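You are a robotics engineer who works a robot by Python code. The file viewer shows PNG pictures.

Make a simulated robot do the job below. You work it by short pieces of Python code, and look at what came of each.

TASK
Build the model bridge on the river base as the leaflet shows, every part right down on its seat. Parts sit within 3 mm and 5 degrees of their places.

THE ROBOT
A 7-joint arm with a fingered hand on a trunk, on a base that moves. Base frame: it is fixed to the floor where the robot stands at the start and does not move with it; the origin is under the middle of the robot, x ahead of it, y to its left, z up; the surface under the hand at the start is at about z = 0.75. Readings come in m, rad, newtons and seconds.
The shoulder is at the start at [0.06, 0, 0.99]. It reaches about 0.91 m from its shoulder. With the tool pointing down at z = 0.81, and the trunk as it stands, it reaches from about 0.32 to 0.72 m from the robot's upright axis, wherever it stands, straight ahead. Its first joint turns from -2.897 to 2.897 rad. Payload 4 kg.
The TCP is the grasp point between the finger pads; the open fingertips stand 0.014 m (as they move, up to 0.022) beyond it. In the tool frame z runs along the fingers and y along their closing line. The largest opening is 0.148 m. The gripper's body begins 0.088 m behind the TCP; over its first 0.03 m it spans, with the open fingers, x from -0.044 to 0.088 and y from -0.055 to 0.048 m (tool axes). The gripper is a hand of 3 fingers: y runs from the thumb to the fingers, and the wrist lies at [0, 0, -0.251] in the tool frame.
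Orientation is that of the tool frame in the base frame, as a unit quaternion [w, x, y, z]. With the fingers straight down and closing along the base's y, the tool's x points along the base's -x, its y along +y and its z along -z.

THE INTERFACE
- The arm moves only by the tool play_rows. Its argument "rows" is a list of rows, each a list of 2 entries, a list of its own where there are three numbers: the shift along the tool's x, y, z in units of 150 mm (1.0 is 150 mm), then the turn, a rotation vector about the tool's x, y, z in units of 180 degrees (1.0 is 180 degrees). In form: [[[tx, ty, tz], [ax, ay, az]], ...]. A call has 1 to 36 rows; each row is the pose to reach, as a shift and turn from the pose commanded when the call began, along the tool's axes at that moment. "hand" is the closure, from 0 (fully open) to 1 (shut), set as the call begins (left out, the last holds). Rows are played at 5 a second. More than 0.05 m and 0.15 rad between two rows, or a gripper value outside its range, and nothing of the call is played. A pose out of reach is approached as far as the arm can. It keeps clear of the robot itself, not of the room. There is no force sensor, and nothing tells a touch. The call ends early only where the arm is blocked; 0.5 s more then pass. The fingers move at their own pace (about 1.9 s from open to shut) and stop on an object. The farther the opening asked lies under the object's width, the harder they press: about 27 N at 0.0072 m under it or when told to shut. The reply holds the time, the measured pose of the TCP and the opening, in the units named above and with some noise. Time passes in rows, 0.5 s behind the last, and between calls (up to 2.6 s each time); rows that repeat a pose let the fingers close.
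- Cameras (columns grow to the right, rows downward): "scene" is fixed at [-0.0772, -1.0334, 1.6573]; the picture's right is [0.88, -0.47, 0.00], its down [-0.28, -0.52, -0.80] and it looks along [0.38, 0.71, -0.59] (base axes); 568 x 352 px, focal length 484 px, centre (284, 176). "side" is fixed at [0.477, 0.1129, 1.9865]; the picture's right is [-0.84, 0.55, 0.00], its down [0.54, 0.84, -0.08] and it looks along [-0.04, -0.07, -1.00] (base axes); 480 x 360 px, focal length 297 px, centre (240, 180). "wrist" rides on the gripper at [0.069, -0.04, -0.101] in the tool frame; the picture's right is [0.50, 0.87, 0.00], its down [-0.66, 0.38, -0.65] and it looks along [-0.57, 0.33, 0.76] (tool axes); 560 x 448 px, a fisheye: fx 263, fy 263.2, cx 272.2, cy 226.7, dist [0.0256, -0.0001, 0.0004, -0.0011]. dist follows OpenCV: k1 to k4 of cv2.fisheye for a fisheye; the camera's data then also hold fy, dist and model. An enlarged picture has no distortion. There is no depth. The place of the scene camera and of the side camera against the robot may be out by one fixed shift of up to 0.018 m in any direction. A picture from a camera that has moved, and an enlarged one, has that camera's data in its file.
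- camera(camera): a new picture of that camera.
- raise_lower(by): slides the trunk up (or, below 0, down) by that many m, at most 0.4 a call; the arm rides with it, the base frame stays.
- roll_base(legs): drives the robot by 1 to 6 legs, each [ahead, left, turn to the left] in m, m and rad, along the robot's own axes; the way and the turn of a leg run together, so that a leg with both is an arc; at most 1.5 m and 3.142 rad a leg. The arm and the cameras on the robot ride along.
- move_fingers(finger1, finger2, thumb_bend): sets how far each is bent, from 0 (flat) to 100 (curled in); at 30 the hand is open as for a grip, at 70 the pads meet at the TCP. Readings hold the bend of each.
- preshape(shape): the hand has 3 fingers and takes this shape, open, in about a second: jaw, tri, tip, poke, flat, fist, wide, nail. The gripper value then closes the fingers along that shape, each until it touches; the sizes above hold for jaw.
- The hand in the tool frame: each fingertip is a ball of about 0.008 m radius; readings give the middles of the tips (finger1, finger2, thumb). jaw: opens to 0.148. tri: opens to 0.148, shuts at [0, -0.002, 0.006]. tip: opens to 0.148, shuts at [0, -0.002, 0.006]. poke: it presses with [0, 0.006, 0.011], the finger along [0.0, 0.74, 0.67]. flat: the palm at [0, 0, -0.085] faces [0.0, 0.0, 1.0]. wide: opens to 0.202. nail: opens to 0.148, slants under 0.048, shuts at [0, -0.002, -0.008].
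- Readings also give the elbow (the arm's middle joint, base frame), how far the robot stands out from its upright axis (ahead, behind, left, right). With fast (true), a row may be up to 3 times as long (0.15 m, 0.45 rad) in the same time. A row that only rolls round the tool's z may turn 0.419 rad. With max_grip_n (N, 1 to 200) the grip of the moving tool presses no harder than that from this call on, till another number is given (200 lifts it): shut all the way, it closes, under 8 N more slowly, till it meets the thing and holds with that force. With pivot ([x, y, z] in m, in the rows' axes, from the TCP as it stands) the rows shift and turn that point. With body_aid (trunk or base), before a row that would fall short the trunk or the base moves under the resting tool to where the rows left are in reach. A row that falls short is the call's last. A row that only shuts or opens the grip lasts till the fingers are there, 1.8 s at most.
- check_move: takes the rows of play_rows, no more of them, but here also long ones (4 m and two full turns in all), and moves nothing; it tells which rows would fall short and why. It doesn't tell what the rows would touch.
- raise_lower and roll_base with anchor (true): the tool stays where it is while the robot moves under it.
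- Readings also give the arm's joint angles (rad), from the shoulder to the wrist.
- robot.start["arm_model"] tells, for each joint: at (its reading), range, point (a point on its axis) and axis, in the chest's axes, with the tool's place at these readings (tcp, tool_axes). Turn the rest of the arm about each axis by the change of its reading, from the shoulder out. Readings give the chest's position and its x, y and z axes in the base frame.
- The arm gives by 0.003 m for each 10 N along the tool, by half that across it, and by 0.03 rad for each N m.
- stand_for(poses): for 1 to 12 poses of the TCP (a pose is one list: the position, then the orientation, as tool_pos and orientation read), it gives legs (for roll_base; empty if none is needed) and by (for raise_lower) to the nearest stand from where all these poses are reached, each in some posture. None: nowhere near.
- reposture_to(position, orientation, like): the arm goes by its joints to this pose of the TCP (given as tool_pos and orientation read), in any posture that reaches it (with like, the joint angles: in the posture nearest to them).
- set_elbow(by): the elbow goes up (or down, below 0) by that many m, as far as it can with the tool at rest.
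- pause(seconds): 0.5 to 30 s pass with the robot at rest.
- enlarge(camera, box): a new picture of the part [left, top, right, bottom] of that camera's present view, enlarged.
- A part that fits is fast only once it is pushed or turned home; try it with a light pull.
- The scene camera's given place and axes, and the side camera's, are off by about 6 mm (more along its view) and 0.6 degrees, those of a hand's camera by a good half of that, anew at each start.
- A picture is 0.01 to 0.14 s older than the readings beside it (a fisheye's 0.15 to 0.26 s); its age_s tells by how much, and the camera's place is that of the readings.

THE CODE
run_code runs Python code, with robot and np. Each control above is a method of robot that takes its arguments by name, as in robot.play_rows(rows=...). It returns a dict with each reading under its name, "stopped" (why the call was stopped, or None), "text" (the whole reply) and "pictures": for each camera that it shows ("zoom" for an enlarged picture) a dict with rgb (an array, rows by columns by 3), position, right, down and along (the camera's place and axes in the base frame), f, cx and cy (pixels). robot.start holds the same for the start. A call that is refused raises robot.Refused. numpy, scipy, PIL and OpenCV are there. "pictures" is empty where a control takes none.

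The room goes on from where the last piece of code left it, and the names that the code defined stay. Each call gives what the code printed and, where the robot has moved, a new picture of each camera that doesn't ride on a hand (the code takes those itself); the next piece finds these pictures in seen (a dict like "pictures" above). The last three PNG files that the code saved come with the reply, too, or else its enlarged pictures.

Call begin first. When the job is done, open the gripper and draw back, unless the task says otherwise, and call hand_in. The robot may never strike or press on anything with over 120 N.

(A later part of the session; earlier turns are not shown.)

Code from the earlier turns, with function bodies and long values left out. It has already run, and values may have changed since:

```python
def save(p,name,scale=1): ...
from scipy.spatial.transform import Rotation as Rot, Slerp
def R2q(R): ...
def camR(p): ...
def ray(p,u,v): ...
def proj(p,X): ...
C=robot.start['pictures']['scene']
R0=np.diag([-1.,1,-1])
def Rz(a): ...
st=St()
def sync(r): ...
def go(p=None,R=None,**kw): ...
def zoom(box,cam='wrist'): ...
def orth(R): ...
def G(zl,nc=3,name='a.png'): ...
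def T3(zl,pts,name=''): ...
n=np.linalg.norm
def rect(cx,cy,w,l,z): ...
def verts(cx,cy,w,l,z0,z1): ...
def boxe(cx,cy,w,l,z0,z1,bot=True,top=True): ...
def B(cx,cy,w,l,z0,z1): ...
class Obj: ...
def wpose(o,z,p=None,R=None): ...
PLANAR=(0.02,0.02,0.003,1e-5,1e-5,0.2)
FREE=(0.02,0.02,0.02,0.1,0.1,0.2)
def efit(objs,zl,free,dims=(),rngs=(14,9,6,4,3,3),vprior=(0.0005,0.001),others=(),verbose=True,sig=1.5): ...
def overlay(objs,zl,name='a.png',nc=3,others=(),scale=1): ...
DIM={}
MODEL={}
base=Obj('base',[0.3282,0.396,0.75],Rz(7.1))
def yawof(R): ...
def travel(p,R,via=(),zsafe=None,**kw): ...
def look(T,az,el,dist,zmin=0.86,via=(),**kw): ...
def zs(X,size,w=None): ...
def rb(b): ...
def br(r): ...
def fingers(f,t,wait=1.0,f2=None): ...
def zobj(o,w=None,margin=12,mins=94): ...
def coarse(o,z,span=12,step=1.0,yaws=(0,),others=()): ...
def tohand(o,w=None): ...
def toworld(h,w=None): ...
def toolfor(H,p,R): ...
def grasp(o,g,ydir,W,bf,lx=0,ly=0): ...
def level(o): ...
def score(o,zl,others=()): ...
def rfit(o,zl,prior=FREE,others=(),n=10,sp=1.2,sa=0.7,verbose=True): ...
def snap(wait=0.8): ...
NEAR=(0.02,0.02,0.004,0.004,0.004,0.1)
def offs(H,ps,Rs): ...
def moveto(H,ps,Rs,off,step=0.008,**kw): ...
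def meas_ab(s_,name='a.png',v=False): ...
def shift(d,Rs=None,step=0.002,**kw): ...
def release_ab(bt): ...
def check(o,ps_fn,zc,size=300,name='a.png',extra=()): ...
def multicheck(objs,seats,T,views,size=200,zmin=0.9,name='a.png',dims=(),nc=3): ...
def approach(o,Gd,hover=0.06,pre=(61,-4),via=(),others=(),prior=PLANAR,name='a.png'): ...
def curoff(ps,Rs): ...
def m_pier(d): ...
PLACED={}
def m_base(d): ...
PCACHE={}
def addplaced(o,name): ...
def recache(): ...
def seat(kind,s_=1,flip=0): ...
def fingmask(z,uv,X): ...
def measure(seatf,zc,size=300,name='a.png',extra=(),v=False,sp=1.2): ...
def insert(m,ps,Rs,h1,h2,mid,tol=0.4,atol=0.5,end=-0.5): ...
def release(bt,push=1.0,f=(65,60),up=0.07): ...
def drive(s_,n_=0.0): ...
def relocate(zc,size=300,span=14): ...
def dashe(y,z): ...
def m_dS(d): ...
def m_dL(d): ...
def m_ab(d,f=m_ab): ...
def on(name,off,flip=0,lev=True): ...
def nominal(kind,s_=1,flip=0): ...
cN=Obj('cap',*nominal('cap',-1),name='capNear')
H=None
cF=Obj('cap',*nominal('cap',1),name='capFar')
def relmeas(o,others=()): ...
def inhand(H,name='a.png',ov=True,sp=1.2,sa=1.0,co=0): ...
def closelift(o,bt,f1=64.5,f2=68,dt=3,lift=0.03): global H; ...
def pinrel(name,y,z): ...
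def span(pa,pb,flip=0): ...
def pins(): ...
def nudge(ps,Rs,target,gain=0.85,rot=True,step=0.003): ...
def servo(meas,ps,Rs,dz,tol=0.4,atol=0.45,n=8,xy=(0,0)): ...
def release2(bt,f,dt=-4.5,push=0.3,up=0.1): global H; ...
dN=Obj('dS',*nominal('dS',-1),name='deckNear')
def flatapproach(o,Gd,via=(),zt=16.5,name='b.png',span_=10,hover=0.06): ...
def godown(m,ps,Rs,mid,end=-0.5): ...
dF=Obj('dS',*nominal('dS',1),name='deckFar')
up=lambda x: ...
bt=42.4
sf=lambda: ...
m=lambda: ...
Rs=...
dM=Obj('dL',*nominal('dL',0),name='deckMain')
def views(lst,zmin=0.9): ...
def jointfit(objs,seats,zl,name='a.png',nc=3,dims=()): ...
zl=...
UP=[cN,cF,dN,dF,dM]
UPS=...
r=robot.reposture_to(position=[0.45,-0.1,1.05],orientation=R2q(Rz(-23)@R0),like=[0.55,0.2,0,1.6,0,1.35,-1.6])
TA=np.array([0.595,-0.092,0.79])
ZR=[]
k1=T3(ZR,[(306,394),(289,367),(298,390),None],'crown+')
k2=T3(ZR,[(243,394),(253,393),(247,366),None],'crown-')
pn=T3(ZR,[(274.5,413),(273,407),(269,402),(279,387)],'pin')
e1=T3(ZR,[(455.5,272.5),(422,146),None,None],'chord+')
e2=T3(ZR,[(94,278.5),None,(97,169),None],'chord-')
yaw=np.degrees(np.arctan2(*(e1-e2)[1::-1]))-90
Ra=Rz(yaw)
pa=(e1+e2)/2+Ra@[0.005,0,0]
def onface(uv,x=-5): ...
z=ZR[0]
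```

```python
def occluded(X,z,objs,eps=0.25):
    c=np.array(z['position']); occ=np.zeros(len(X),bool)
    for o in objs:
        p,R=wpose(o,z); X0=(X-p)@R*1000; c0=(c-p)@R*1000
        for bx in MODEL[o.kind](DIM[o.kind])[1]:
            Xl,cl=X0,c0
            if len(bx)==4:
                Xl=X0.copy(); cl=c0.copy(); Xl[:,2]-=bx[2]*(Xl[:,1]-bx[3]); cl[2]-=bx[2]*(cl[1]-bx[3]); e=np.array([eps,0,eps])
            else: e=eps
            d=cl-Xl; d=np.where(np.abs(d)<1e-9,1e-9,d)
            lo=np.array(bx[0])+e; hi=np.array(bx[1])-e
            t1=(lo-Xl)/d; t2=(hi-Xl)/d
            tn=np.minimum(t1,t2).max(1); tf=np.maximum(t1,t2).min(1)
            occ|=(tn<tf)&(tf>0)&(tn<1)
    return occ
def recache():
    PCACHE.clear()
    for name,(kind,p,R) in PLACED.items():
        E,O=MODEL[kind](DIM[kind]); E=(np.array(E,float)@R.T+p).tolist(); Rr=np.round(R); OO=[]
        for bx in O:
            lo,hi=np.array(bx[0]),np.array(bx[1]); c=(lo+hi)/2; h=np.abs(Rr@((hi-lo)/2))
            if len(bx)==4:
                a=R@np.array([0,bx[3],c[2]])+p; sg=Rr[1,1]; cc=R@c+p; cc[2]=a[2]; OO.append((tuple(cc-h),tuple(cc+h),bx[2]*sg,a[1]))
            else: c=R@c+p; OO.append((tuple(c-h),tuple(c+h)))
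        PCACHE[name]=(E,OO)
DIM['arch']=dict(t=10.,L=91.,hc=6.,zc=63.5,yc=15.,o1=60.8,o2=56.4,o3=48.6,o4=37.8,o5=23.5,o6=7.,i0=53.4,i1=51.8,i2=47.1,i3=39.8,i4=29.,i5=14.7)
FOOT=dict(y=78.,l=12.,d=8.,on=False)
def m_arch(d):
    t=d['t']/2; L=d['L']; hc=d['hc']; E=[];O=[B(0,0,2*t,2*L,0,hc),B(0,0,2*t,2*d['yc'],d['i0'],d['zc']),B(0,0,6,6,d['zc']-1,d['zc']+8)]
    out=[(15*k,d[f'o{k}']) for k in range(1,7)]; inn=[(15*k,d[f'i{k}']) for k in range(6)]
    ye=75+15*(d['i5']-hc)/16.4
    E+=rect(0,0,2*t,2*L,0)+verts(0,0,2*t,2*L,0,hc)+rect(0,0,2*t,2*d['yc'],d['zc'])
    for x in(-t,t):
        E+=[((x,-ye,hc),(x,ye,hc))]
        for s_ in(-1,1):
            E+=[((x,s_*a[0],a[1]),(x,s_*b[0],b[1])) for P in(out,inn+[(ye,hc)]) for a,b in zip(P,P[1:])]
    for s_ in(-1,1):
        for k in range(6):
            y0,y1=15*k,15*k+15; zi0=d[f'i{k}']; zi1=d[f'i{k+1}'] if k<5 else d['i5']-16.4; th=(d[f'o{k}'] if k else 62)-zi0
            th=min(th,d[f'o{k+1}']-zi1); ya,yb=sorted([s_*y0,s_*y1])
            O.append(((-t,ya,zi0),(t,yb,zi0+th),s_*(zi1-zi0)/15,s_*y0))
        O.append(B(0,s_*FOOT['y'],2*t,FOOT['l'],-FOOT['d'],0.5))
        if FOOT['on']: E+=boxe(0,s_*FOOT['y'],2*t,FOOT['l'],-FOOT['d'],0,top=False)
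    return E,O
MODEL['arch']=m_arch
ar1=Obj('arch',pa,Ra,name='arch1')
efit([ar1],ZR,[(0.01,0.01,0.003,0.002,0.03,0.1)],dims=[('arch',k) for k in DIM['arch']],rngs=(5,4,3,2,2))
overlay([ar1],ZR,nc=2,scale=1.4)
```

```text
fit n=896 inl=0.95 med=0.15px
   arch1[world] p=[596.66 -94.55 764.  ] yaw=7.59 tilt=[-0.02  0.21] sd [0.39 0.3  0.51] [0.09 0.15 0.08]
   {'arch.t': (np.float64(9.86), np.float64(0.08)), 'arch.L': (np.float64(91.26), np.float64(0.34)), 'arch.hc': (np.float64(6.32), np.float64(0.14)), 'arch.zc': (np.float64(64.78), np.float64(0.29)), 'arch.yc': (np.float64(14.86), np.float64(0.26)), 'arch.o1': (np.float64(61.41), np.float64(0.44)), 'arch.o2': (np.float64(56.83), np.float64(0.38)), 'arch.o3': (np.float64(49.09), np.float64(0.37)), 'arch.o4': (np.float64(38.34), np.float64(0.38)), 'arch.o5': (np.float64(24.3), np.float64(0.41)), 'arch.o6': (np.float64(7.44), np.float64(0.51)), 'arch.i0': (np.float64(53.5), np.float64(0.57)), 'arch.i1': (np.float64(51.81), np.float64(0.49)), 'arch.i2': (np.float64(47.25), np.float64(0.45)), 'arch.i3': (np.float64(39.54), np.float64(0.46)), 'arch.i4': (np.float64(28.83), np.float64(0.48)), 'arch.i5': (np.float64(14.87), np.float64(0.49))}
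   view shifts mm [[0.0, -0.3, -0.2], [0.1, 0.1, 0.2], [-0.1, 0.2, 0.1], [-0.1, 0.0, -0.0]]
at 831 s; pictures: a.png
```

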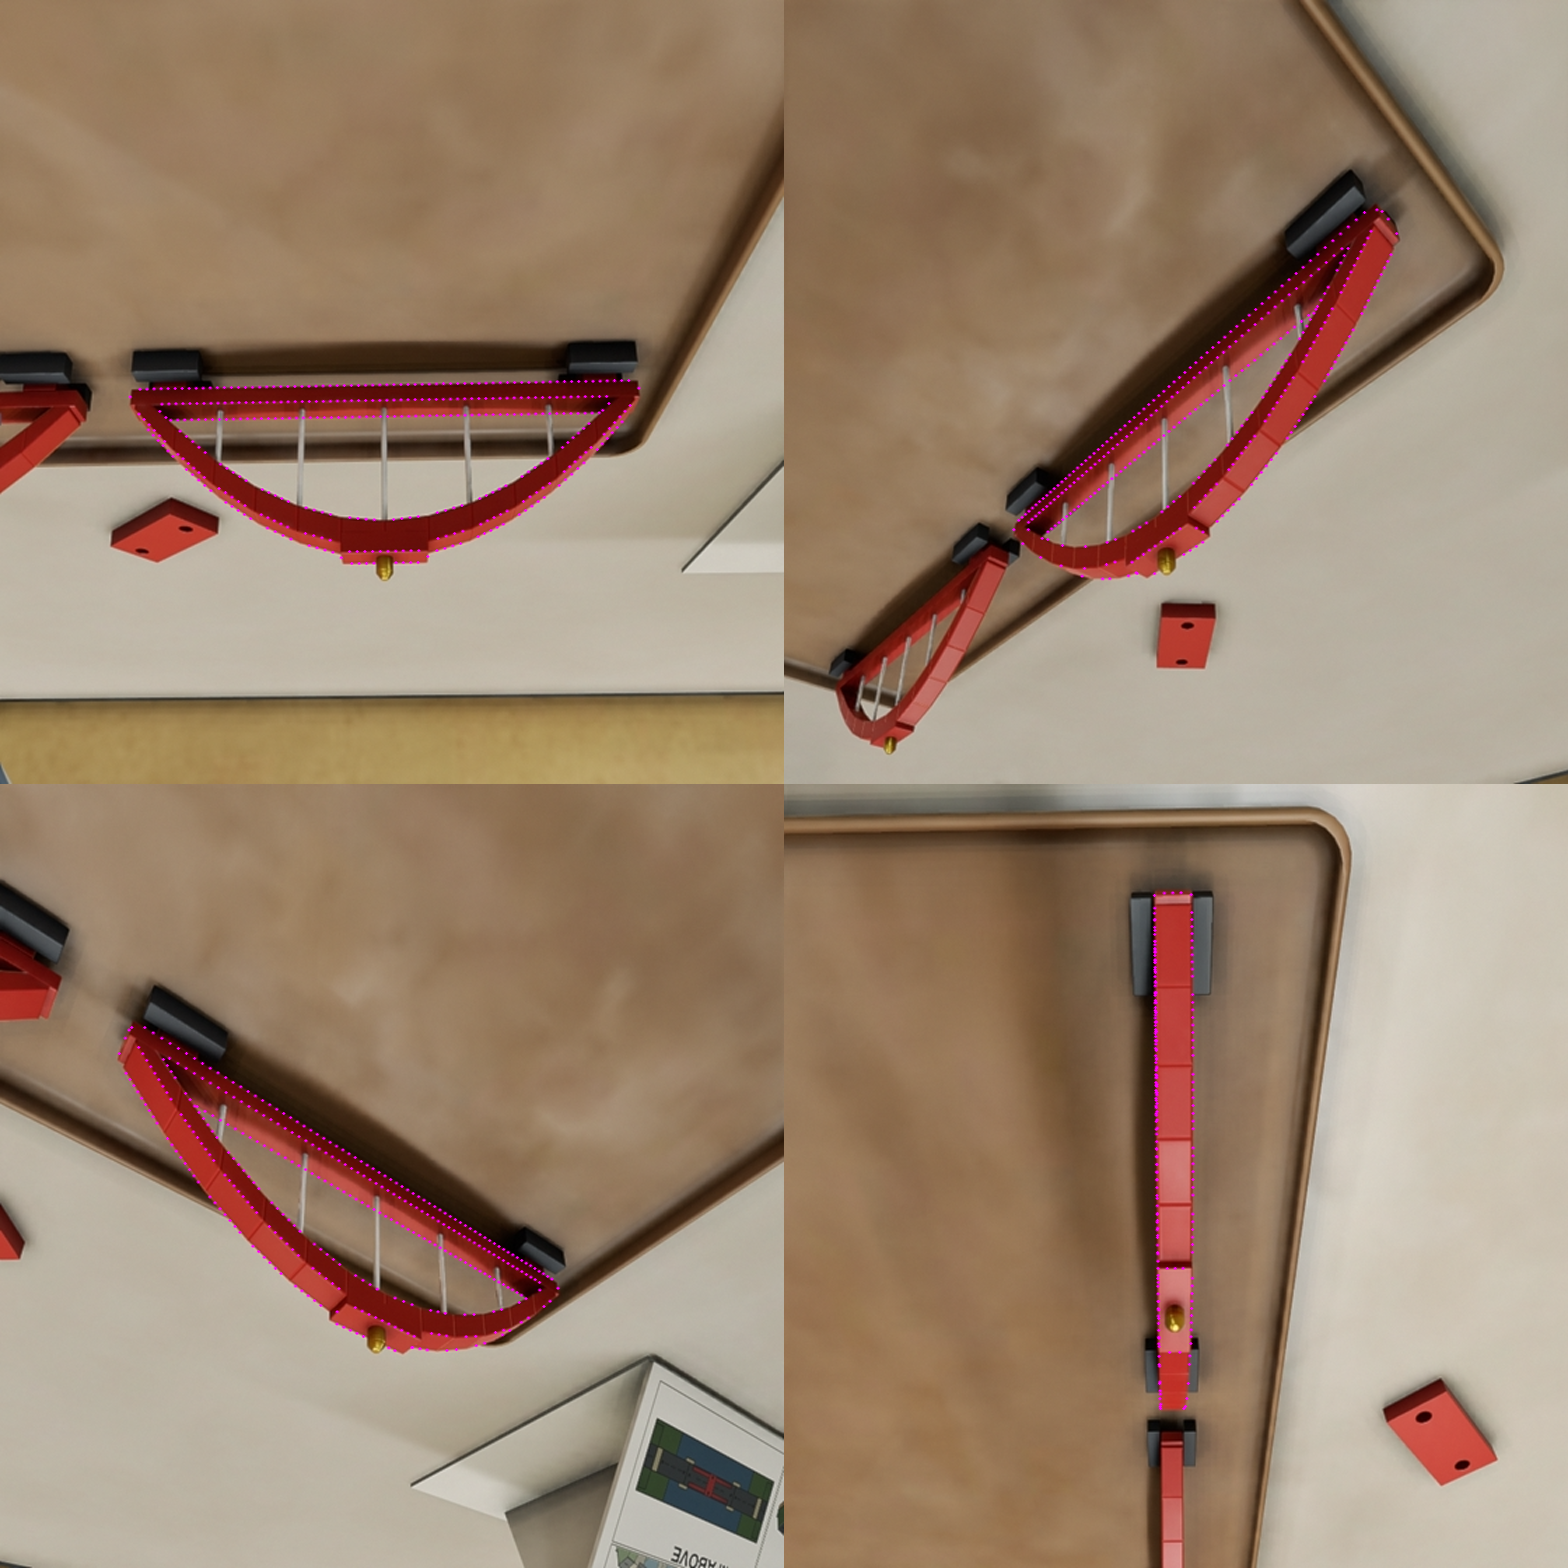

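```python
GR=dict(g=(0,0,60),ydir=(1,0,0),W=10,bf=66)
bt=approach(ar1,GR,pre=(61,-3.5),hover=0.05,name='b.png'); print(bt,tohand(ar1))
save(zoom([305,135,385,215],'scene'),'c.png',1.3)
```

```text
fingers [61.0, 61.0, 61.0] [[21.1, 12.4, 6.2], [-21.3, 13.4, 6.2], [0.0, -24.9, 5.8]] None
t 834.4 pos [ 0.6048 -0.0951  0.8815] err mm [ 3.4 -1.2  1.5] rot err deg [ 0.16  0.01 -0.05] w 0.0278 bend [61.0, 61.0, 61.0] stopped None
[0.319, 0.796, -0.26, 1.117, 0.197, 1.253, -0.557]
fit n=232 inl=0.84 med=0.23px
   arch1[world] p=[597.81 -95.01 763.74] yaw=7.59 tilt=[-0. -0.] sd [0.17 0.24 0.66] [0.   0.   0.08]
   score 0.74 agree 8/10 moved [ 1.14 -0.46 -0.26]
t 836.8 pos [ 0.6004 -0.0944  0.8304] err mm [-2.2 -0.  -1.3] rot err deg [ 0.16  0.01 -0.05] w 0.0278 bend [61.0, 61.0, 61.0] stopped None
fit n=239 inl=0.85 med=0.26px
   arch1[world] p=[596.5  -94.16 763.9 ] yaw=7.56 tilt=[-0.  0.] sd [0.18 0.31 0.46] [0.   0.   0.09]
   score 0.75 agree 8/10 moved [-1.3   0.85  0.16]
left to go [ 0.0112  0.711  -1.2672]
64.97297297297297 arch1[tool] p=[ 0.43 -4.69 67.27] yaw=89.97 tilt=[0.   0.23]
at 838 s; pictures: scene, side, b.png, c.png
```

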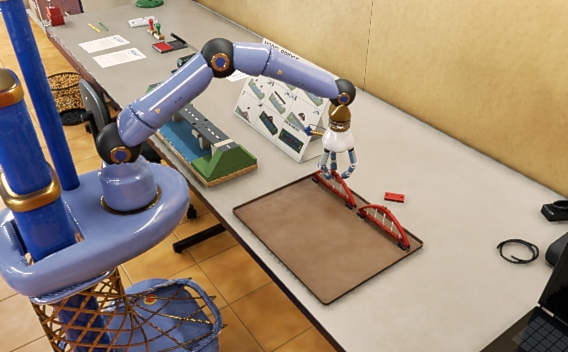

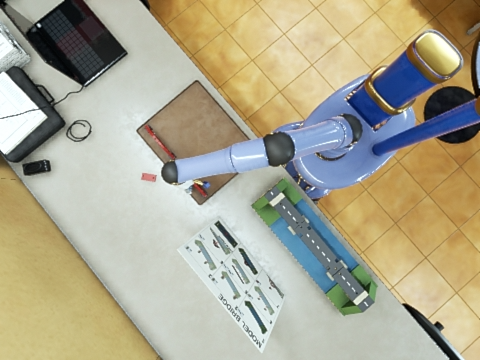

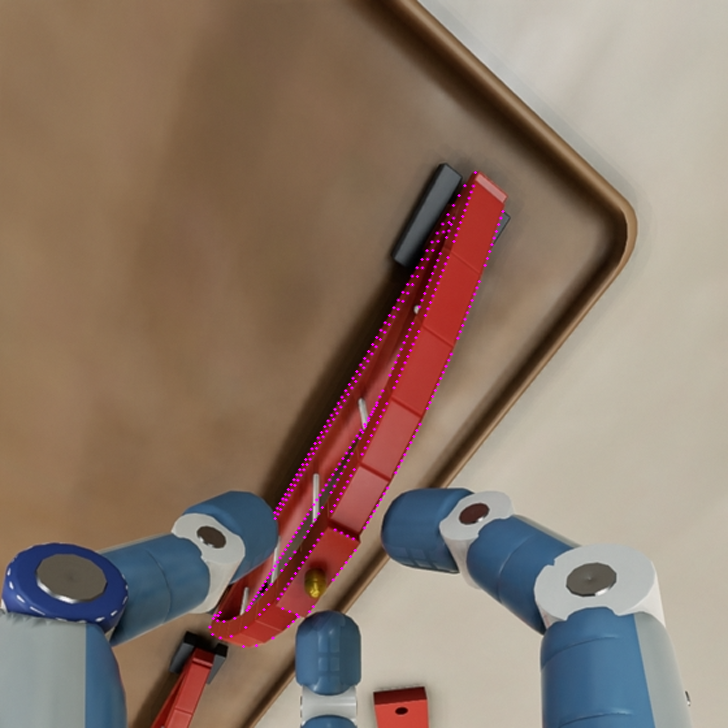

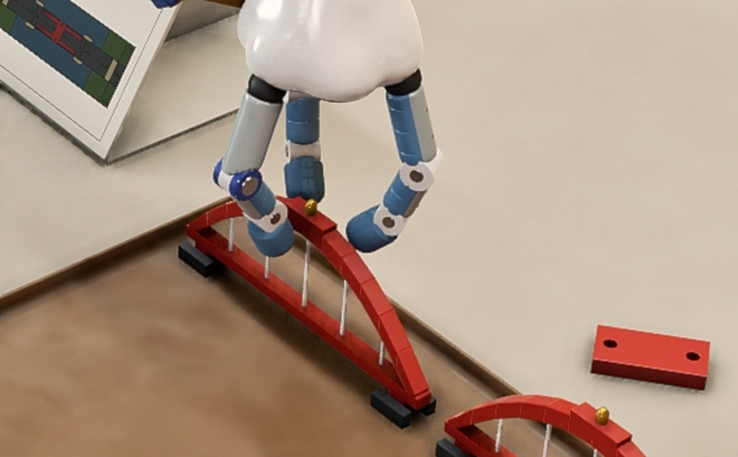

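```python
m_arch0=m_arch
def m_arch(d):
    E,O=m_arch0(d); t=d['t']/2
    for s_ in(-1,1):
        E+=[((-t,s_*d['L'],d['hc']),(t,s_*d['L'],d['hc']))]+[((-t,s_*15*k,d[f'o{k}']),(t,s_*15*k,d[f'o{k}'])) for k in(2,3,4,5)]
    return E,O
MODEL['arch']=m_arch
h,z=relmeas(ar1)
z=closelift(ar1,bt,f1=64.5,f2=68,dt=3,lift=0.025)
save(zoom([305,130,385,210],'scene'),'c.png',1.3)
```

```text
arch1[tool] p=[ 0.09 -4.29 66.76] yaw=89.96 tilt=[ 0.09 -0.26] [[21.1, 12.4, 6.2], [-20.9, 11.2, 6.2], [0.0, -24.9, 5.8]]
fingers [64.0, 64.0, 64.0] [[17.3, 10.7, 6.4], [-17.1, 9.5, 6.6], [0.3, -18.7, 6.3]] None
fingers [68.0, 68.0, 67.0] [[9.2, 6.9, 5.3], [-9.5, 6.8, 6.1], [-0.7, -13.3, 5.9]] None
coarse 6.68 [1. 1. 0.] 0
fit n=263 inl=0.86 med=0.22px
   arch1[tool] p=[ 0.21 -3.67 65.88] yaw=89.79 tilt=[-0.61 -0.42] sd [0.15 0.13 0.34] [0.12 0.22 0.11]
   score 0.73 agree 8/10 moved [-0.88 -0.38 -0.88]
   world arch1[world] p=[596.81 -94.66 763.41] yaw=7.85 tilt=[0.06 0.94]
t 845.1 pos [ 0.6023 -0.0931  0.8553] err mm [1.5 1.  1. ] rot err deg [ 0.02 -0.05  0.06] w 0.0075 bend [69.0, 68.0, 67.0] stopped None
fit n=259 inl=0.86 med=0.21px
   arch1[tool] p=[ 0.72 -1.79 66.19] yaw=90.19 tilt=[ 1.14 -1.65] sd [0.16 0.14 0.38] [0.12 0.25 0.11]
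   score 0.73 agree 3/10 moved [0.5  1.87 0.31]
   world arch1[world] p=[599.55 -92.74 789.15] yaw=7.40 tilt=[ 1.52 -0.66]
at 846 s; pictures: scene, side, a.png, c.png
```

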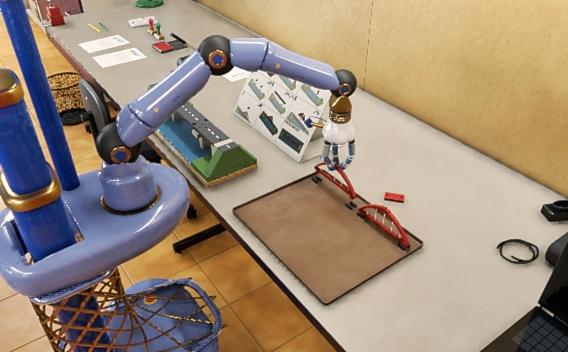

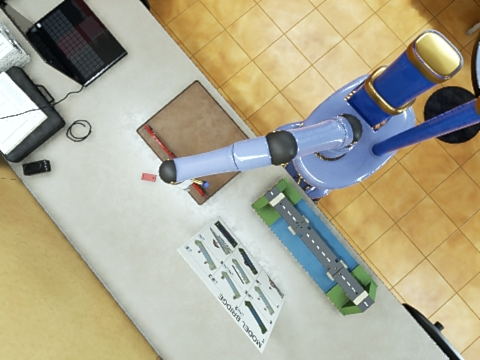

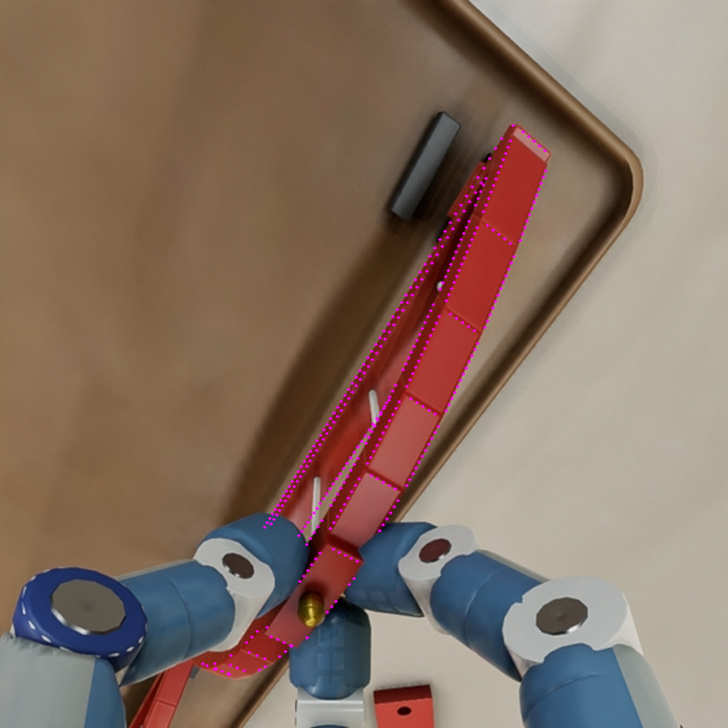

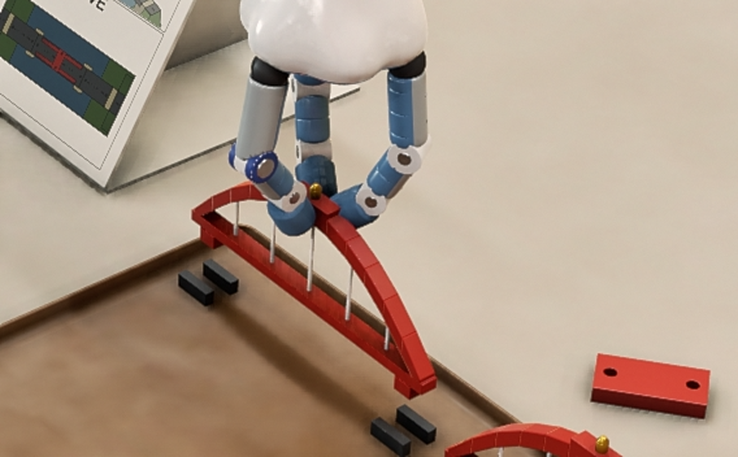

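```python
def on(name,off,flip=0):
    kind,p,R=PLACED[name]; q=p+R@np.array(off,float)
    yaw=np.degrees(np.arctan2(R[1,0],R[0,0])); yaw=(yaw+90)%180-90
    return base.at(q),base.R@Rz(yaw+flip)
FOOT.update(on=True,d=9.5)
sf=lambda:on('deckMain',(21,0,11.8))
level(base); base.p[2]=0.7499; ps,Rs=sf(); pt,Rt=toolfor(H,ps+[0,0,0.05],Rs); print(pt,yawof(Rt))
go(st.p+[-0.02,-0.005,0.13],step=0.015,quiet=True)
r=travel(pt,Rt,via=[(0.43,-0.08,0.985),(0.40,0.1,0.985),(pt[0],pt[1],0.985)],step=0.02); print(r['joint angles'])
m=lambda:measure(sf,[base.at((10,70,115))],size=130,extra=[(base.at((10,-70,115)),130),(base.at((0,0,100)),330)])
z=inhand(H,ov=False)
ps,Rs=m()
moveto(H,ps,Rs,(0,0,22),step=0.008); ps,Rs=m()
```

```text
[0.354  0.3982 0.9757] -83.24354482342281
t 855.7 pos [0.3534 0.3969 0.9775] err mm [-0.6 -1.3  1.8] rot err deg [ 0.34 -0.13  0.04] w 0.0069 bend [69.0, 69.0, 67.0] stopped None
[-0.445, 0.278, 0.267, 1.646, -0.082, 1.257, 0.75]
fit n=266 inl=0.86 med=0.21px
   arch1[tool] p=[ 0.53 -0.27 66.01] yaw=90.52 tilt=[ 2.62 -1.57] sd [0.22 0.14 0.4 ] [0.12 0.27 0.12]
   score 0.72 agree 3/10 moved [-0.19  1.52 -0.18]
   world arch1[world] p=[352.09 395.84 912.15] yaw=6.37 tilt=[ 0.47 -1.6 ]
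0.69 arch1[tool] p=[ 0.39 -0.59 65.1 ] yaw=90.77 tilt=[ 2.73 -0.6 ] 0.86 base[world] p=[330.63 394.66 750.58] yaw=6.76 tilt=[ 0.   -0.05]
  >> offset from seat mm [ 1.07 -0.8  52.78] deg [-0.68 -1.71 -0.4 ]
0.69 arch1[tool] p=[ 0.45 -0.52 65.04] yaw=90.77 tilt=[ 2.79 -0.64] 0.88 base[world] p=[329.97 394.37 750.63] yaw=6.91 tilt=[-0.07 -0.1 ]
  >> offset from seat mm [ 0.16 -0.8  22.7 ] deg [-0.11 -0.13 -0.41]
at 859 s; pictures: scene, side, a.png
```

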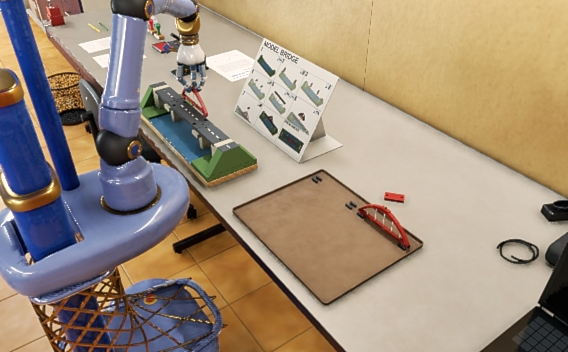

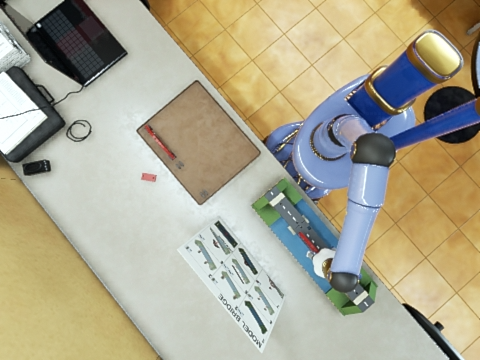

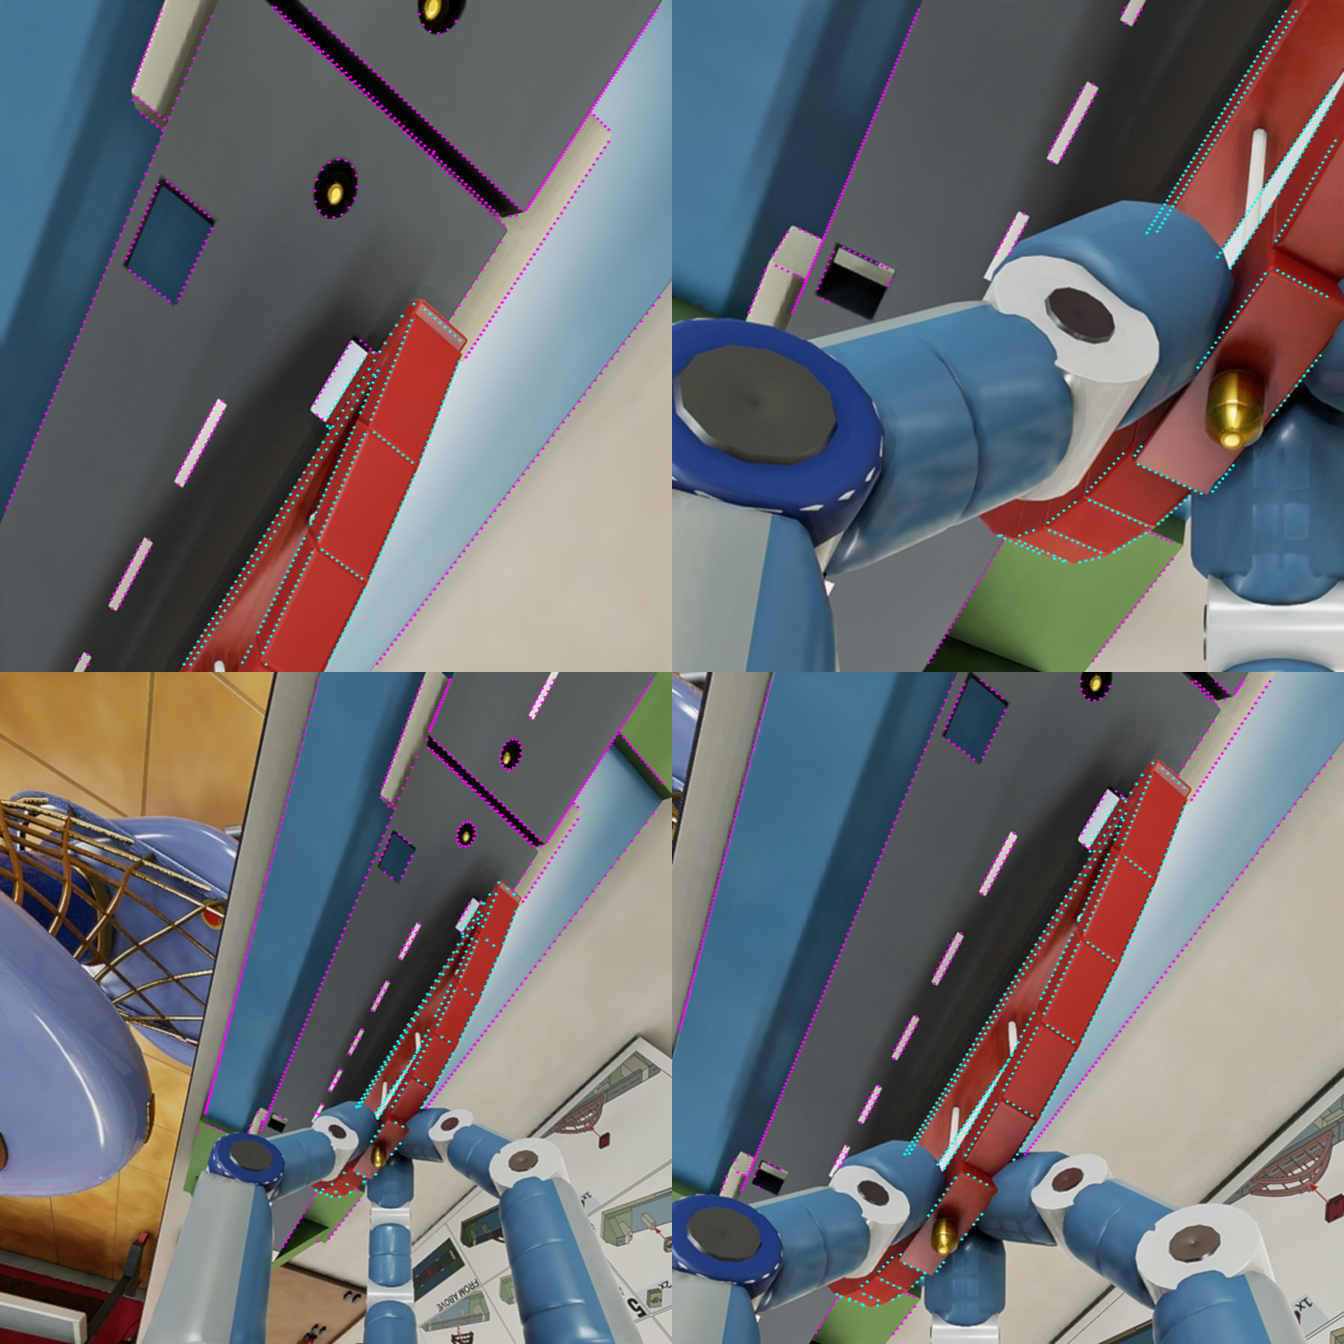

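```python
SC=dict(p=np.array(C['position'],float),R=orth(camR(C)))
def scenez(X,size=95):
    c=dict(C); c['position']=SC['p']; c['right'],c['down'],c['along']=SC['R'].T
    u,v=proj(c,X)[0]; h=size/2; hv=h*352/568
    z=dict(zoom([round(u-h),round(v-hv),round(u+h),round(v+hv)],'scene')); z['position']=SC['p'].copy(); z['right'],z['down'],z['along']=SC['R'].T
    z['tp'],z['tR'],z['tips'],z['vid']=st.w['tp'],st.w['tR'],st.w['tips'],-1; return z
def register(zl,others=(),first=False):
    b=base.copy()
    if first: coarse(b,zl[0],span=40,step=1.5,others=others)
    s_=rfit(b,zl,(0.02,0.02,0.02,0.01,0.01,0.01) if first else (0.003,0.003,0.003,0.002,0.002,0.002),others=others,verbose=first,n=5,sp=1.5,sa=0.1)
    Rt=base.R@b.R.T; SC['p']=base.p+Rt@(SC['p']-b.p); SC['R']=Rt@SC['R']
    for z in zl: z['position']=SC['p'].copy(); z['right'],z['down'],z['along']=SC['R'].T
    return s_
zs1=scenez(base.at((0,0,80)),190); register([zs1],others=[H],first=True)
zs2=scenez(base.at((0,-30,125)),95); register([zs1,zs2],others=[H]); print(SC['p']-C['position'])
overlay([base,H],[zs1,zs2],nc=1,scale=2)
```

```text
coarse 6.87 [-8.5 -7.   0. ] 0
fit n=507 inl=0.94 med=0.23px
   base[world] p=[320.51 383.19 752.35] yaw=6.92 tilt=[-0.53  0.18] sd [1.11 3.85 2.12] [0.11 0.16 0.09]
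   score 0.78 agree 5/5 moved [-0.96 -4.17  1.73]
[ 0.0041  0.0046 -0.0148]
at 859 s; pictures: a.png
```

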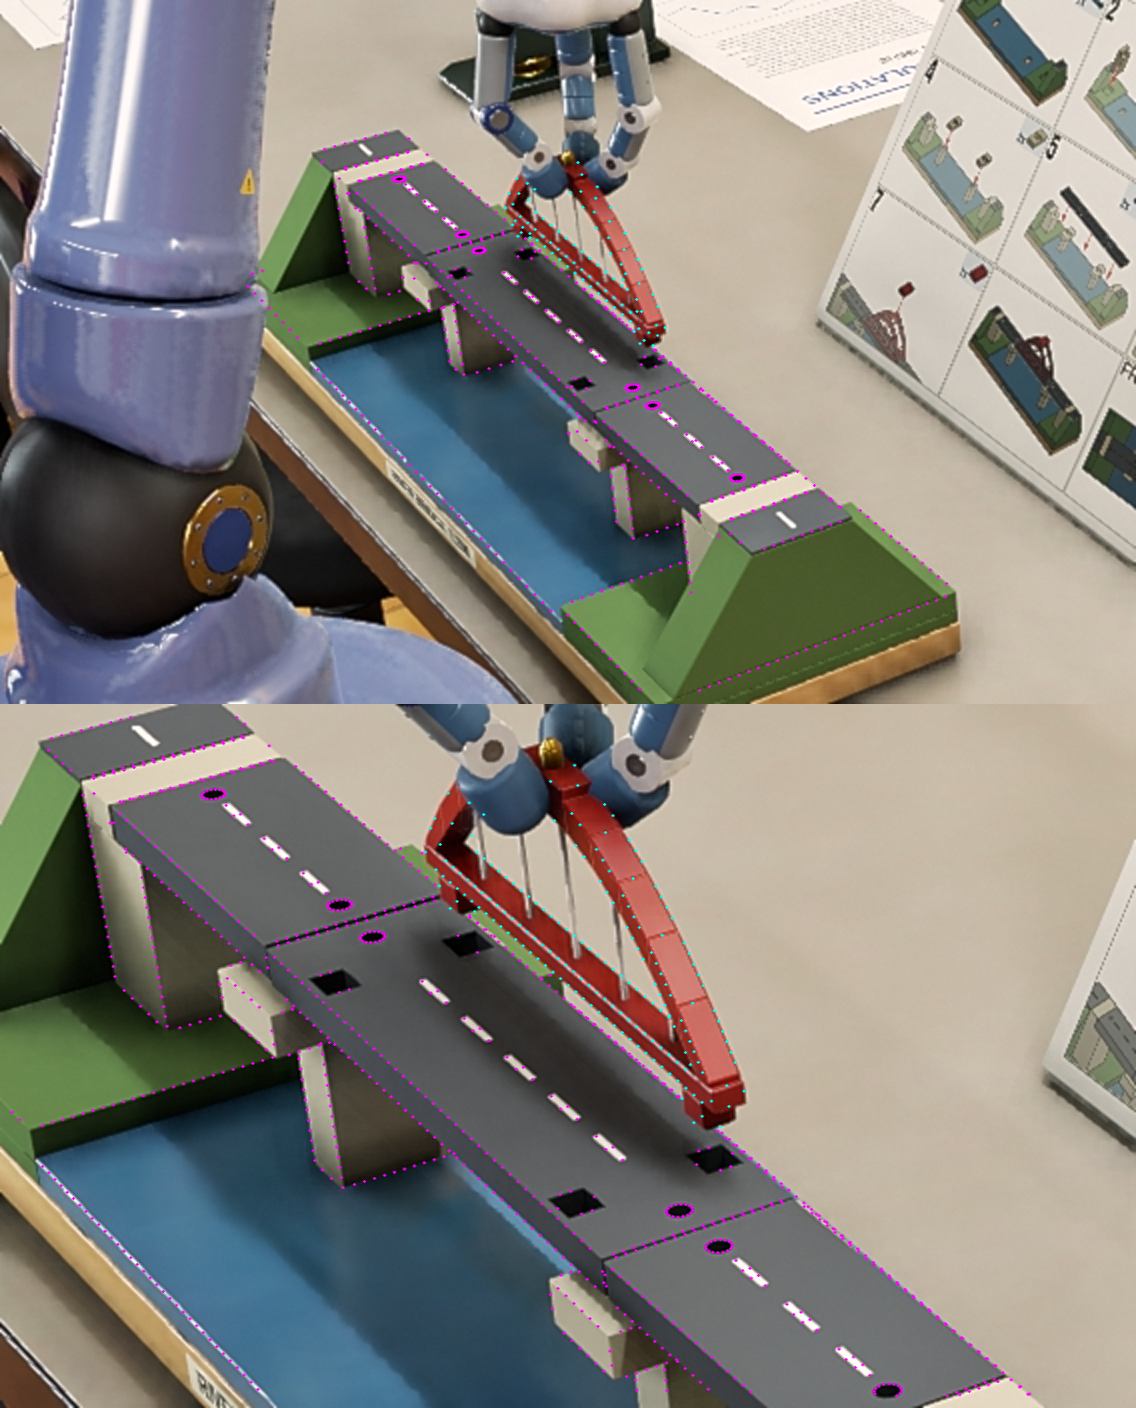

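```python
def sc_store(): SC['pb']=base.R.T@(SC['p']-base.p); SC['Rb']=base.R.T@SC['R']
def sc_load(): SC['p']=base.p+base.R@SC['pb']; SC['R']=base.R@SC['Rb']
sc_store()
def measure2(seatf,zooms,sceneX,name='a.png',v=False):
    w=snap(); z=zobj(H); zl=[zs(base.at(c),s_) for c,s_ in zooms]
    level(base); s2_=rfit(base,zl+[z],NEAR,others=[H],sp=1.2,sa=0.2,verbose=v,n=4)
    sc_load(); zc=scenez(base.at(sceneX),95); register([zc],others=[H])
    s1=rfit(H,[z,zc,zc]+zl,FREE,others=[base],verbose=v,n=6)
    print(round(s1,2),round(score(H,[zc],[base])[0],2),H,round(s2_,2),base); ps,Rs=seatf(); offs(H,ps,Rs)
    overlay([base,H],[zl[0],z],name,nc=2,scale=1.2); overlay([H],[zc],'b.png',nc=1,scale=2.2,others=[base]); st.zl=zl+[z,zc]; return ps,Rs
m=lambda v=False:measure2(sf,[((10,70,115),130),((0,0,100),330)],(10,-15,130),v=v)
ps,Rs=m(True)
```

```text
fit n=1159 inl=0.97 med=0.10px
   base[world] p=[329.97 394.34 750.66] yaw=6.92 tilt=[-0.08 -0.09] sd [0.06 0.11 0.13] [0.06 0.03 0.02]
   score 0.90 agree 3/4 moved [-0.   -0.02  0.03]
fit n=925 inl=0.83 med=0.32px
   arch1[tool] p=[ 0.51 -0.48 65.12] yaw=90.70 tilt=[ 2.73 -0.73] sd [0.07 0.07 0.14] [0.07 0.11 0.06]
   score 0.70 agree 6/6 moved [0.06 0.04 0.08]
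0.7 0.67 arch1[tool] p=[ 0.51 -0.48 65.12] yaw=90.70 tilt=[ 2.73 -0.73] 0.9 base[world] p=[329.97 394.34 750.66] yaw=6.92 tilt=[-0.08 -0.09]
  >> offset from seat mm [ 0.16 -0.73 22.53] deg [-0.01 -0.09 -0.35]
at 860 s; pictures: scene, side, a.png, b.png
```

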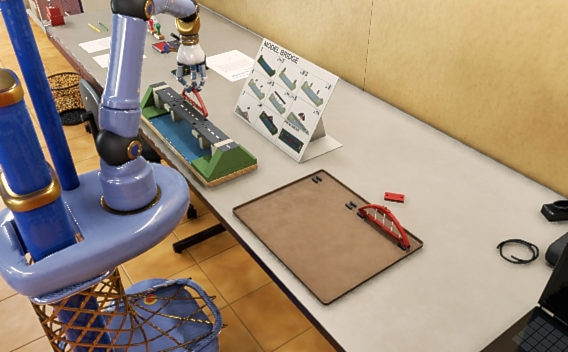

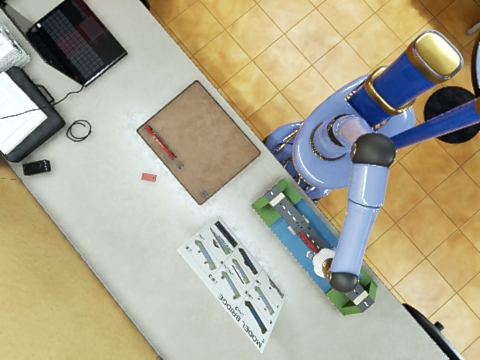

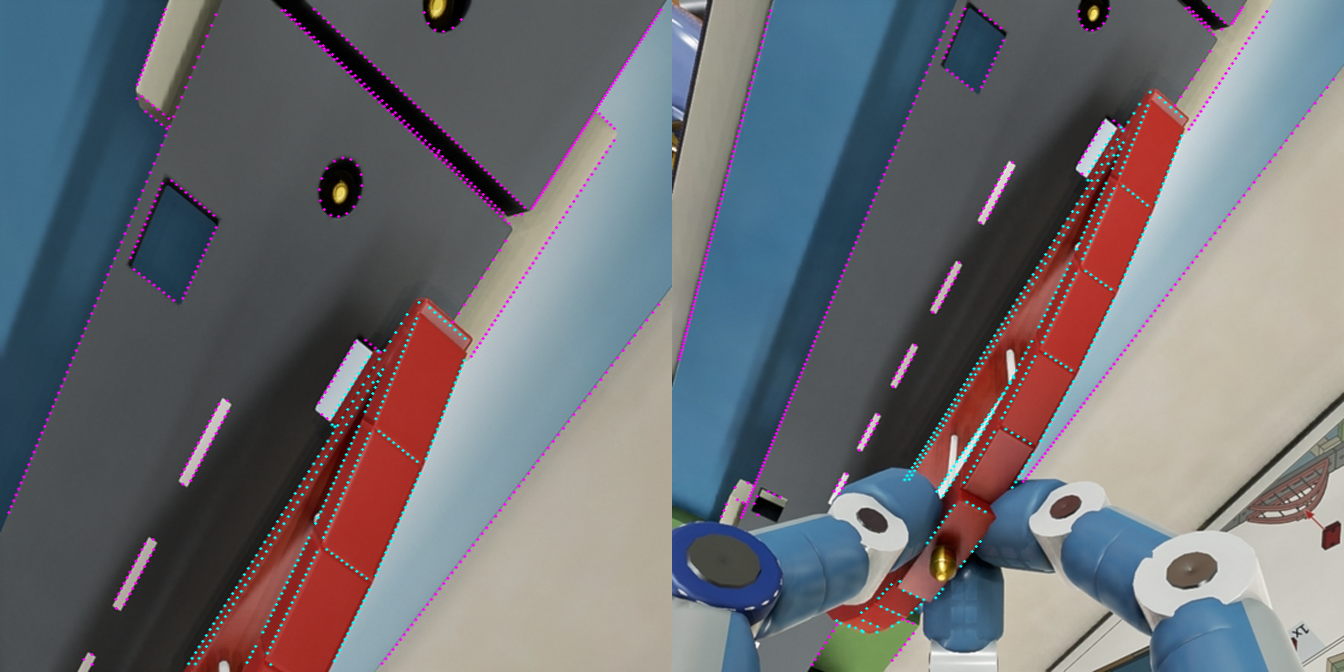

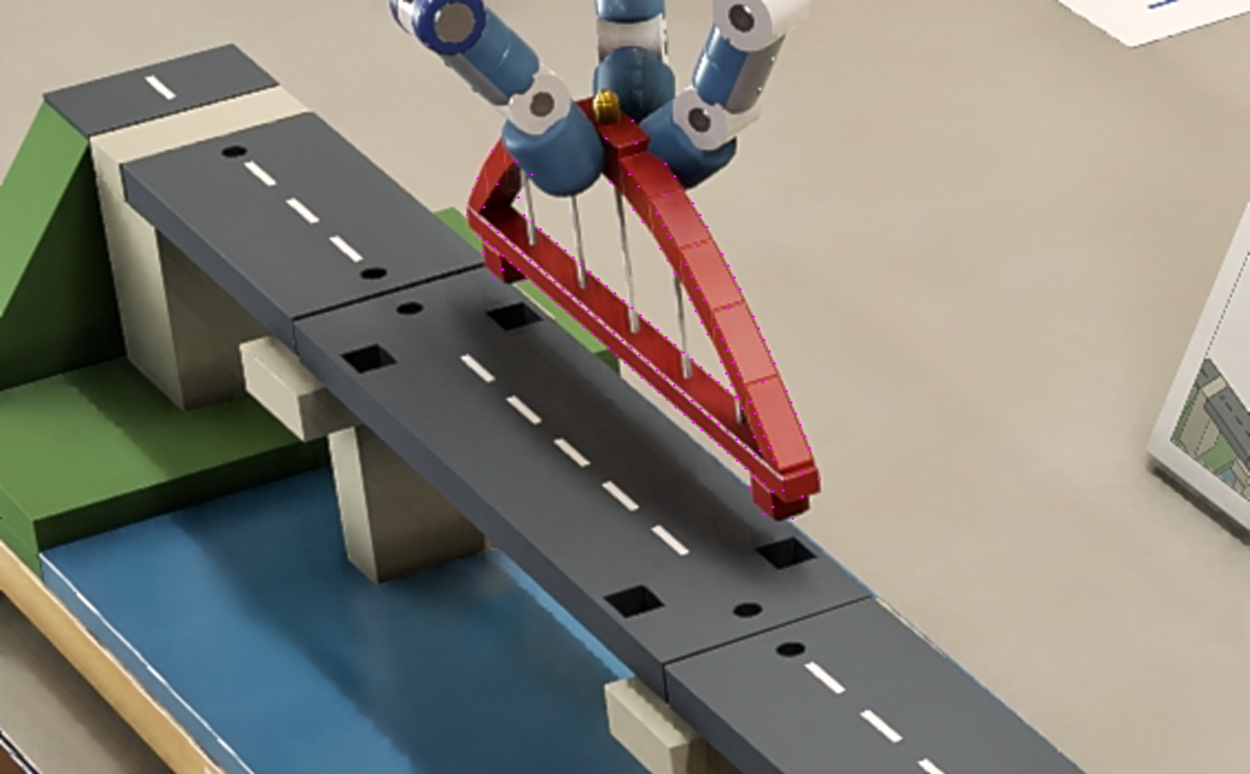

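```python
DIM['arch'].update(L=92.,o6=7.5)
efit([H],st.zl,[FREE],dims=[('arch','L'),('arch','o6'),('arch','hc')],vprior=None,rngs=(3,2,2),others=[base])
DB=np.array([0.3,0.4,0.17])
ps,Rs=sf(); ps,Rs,ok=servo(m,ps,Rs,13.5,tol=0.45,atol=0.5); print(ok)
if ok: ps,Rs=godown(m,ps,Rs,5,end=-0.2)
```

```text
fit n=783 inl=0.87 med=0.20px
   arch1[tool] p=[ 0.47 -0.51 65.15] yaw=90.72 tilt=[ 2.69 -0.67] sd [0.08 0.08 0.17] [0.08 0.12 0.06]
   {'arch.L': (np.float64(91.87), np.float64(0.12)), 'arch.o6': (np.float64(7.99), np.float64(0.43)), 'arch.hc': (np.float64(7.39), np.float64(0.25))}
0.72 0.7 arch1[tool] p=[ 0.5  -0.45 65.21] yaw=90.70 tilt=[ 2.69 -0.72] 0.89 base[world] p=[330.52 394.37 750.59] yaw=6.92 tilt=[-0.03 -0.  ]
  >> offset from seat mm [-0.36 -0.06 12.94] deg [0.26 0.36 0.14]
True
0.75 0.74 arch1[tool] p=[ 0.54 -0.37 65.29] yaw=90.74 tilt=[ 2.75 -0.77] 0.88 base[world] p=[330.76 394.64 749.75] yaw=6.93 tilt=[ 0.02 -0.05]
  >> offset from seat mm [-0.32  0.11  5.01] deg [0.29 0.29 0.1 ]
0.67 0.55 arch1[tool] p=[ 0.26 -0.2  65.2 ] yaw=90.75 tilt=[ 2.95 -0.48] 0.87 base[world] p=[330.82 394.93 750.75] yaw=6.87 tilt=[-0.07  0.01]
  >> offset from seat mm [-0.01  0.14  0.69] deg [-0.02  0.09  0.08]
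at 866 s; pictures: scene, side, a.png, b.png
```

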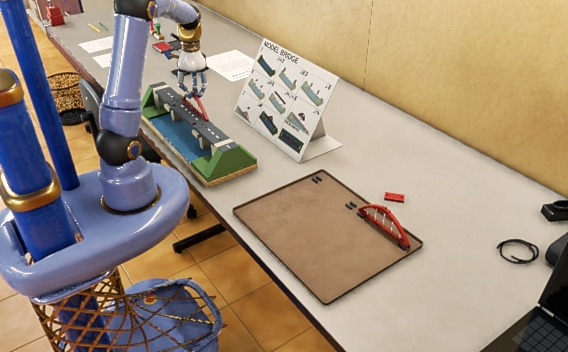

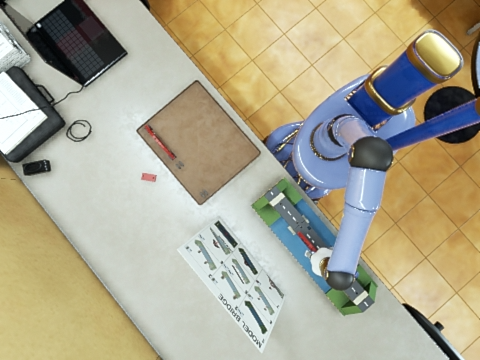

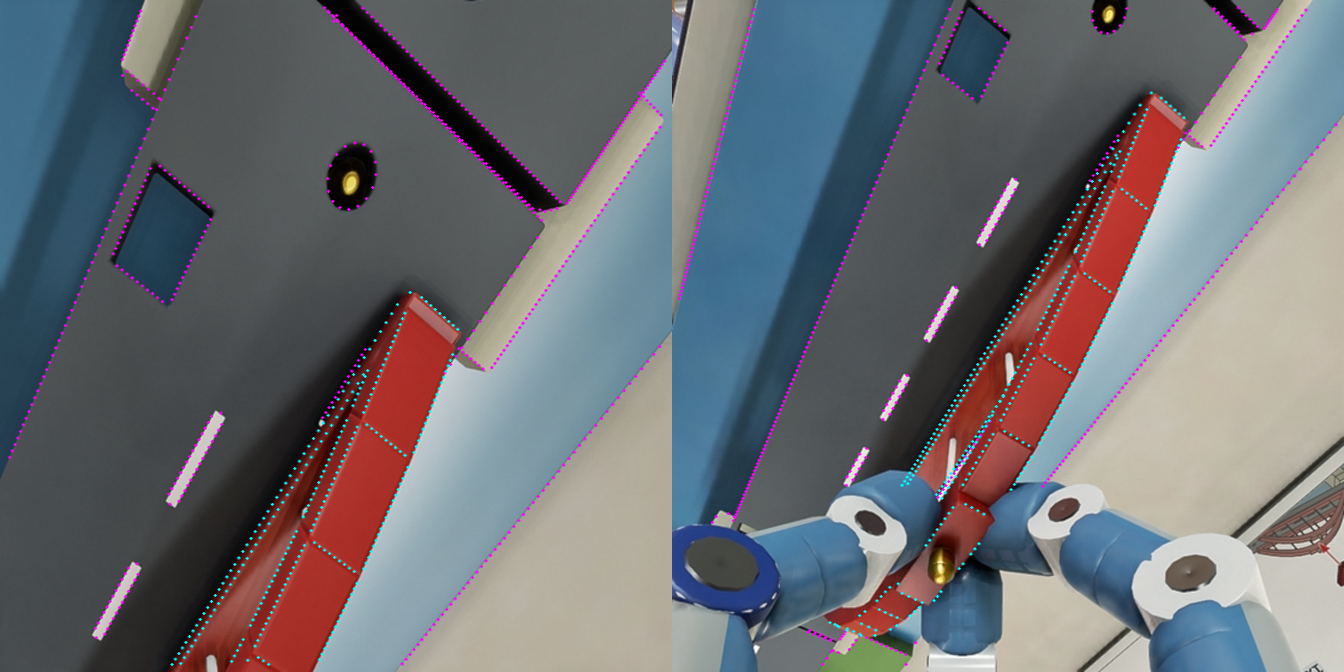

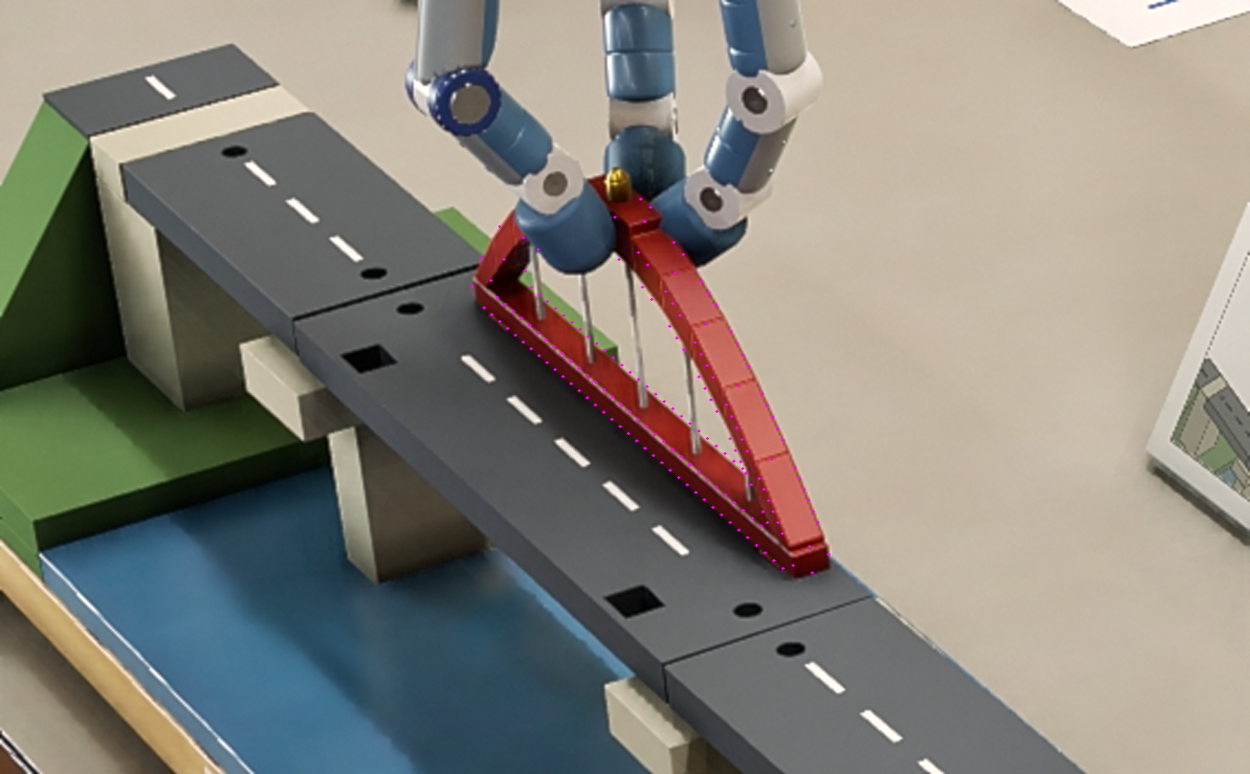

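```python
DIM['arch'].update(hc=6.3,o6=7.5,L=91.8)
release2(bt,61,dt=-4,push=0.8,up=0.07)
fingers(35,35,wait=0)
def nominal(kind,s_=1,flip=0):
    if kind=='arch': return base.at((s_*21,0,109.7)),base.R@Rz(flip)
    if kind=='red': return base.at((0,0,109.7+DIM['arch']['zc'])),base.R@Rz(flip)
    z0={'pier':83.8-DIM['pier']['h'],'cap':83.8,'dS':97.8,'dL':97.8}[kind]; y={'pier':110,'cap':110,'dS':167.5,'dL':0}[kind]
    return base.at((0,s_*y,z0)),base.R@Rz(flip)
PLACED.pop('deckMain'); recache(); FOOT['on']=False
aF=Obj('arch',*nominal('arch',1),name='archFar')
zl=views([((10,0,130),-60,52,0.28,240),((10,0,130),7,42,0.29,240),((10,0,130),70,52,0.28,240)],zmin=0.96)
jointfit([dM,aF],[lambda:nominal('dL',0),lambda:nominal('arch',1)],zl)
addplaced(dM,'deckMain'); addplaced(aF,'archFar')
```

```text
fingers [61.0, 61.0, 61.0] [[21.5, 12.3, 5.8], [-20.8, 13.3, 5.9], [0.2, -25.5, 5.9]] None
fingers [35.0, 35.0, 36.0] [[61.5, 36.7, 5.7], [-62.2, 36.3, 6.7], [0.0, -75.3, 5.8]] None
look -60 52 0.28 [0.306 0.457 1.023] None [-0.74, 0.379, 0.29, 1.393, -0.305, 1.534, 1.201]
look 7 42 0.29 [0.24  0.384 1.015] None [-0.712, -0.161, 0.372, 2.08, -0.365, 1.045, 0.213]
look 70 52 0.28 [0.317 0.33  1.023] None [-0.78, -0.148, -0.239, 2.019, 0.105, 1.058, -1.628]
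base[world] p=[330.93 395.02 750.36] yaw=6.90 tilt=[-0.  0.]
deckMain offset mm [-0.61 -0.62  0.01] deg [ 0.03  0.03 -0.26] score 0.89
archFar offset mm [-1.23 -0.51  0.59] deg [ 0.09  0.34 -0.2 ] score 0.79
at 881 s; pictures: scene, side, a.png
```

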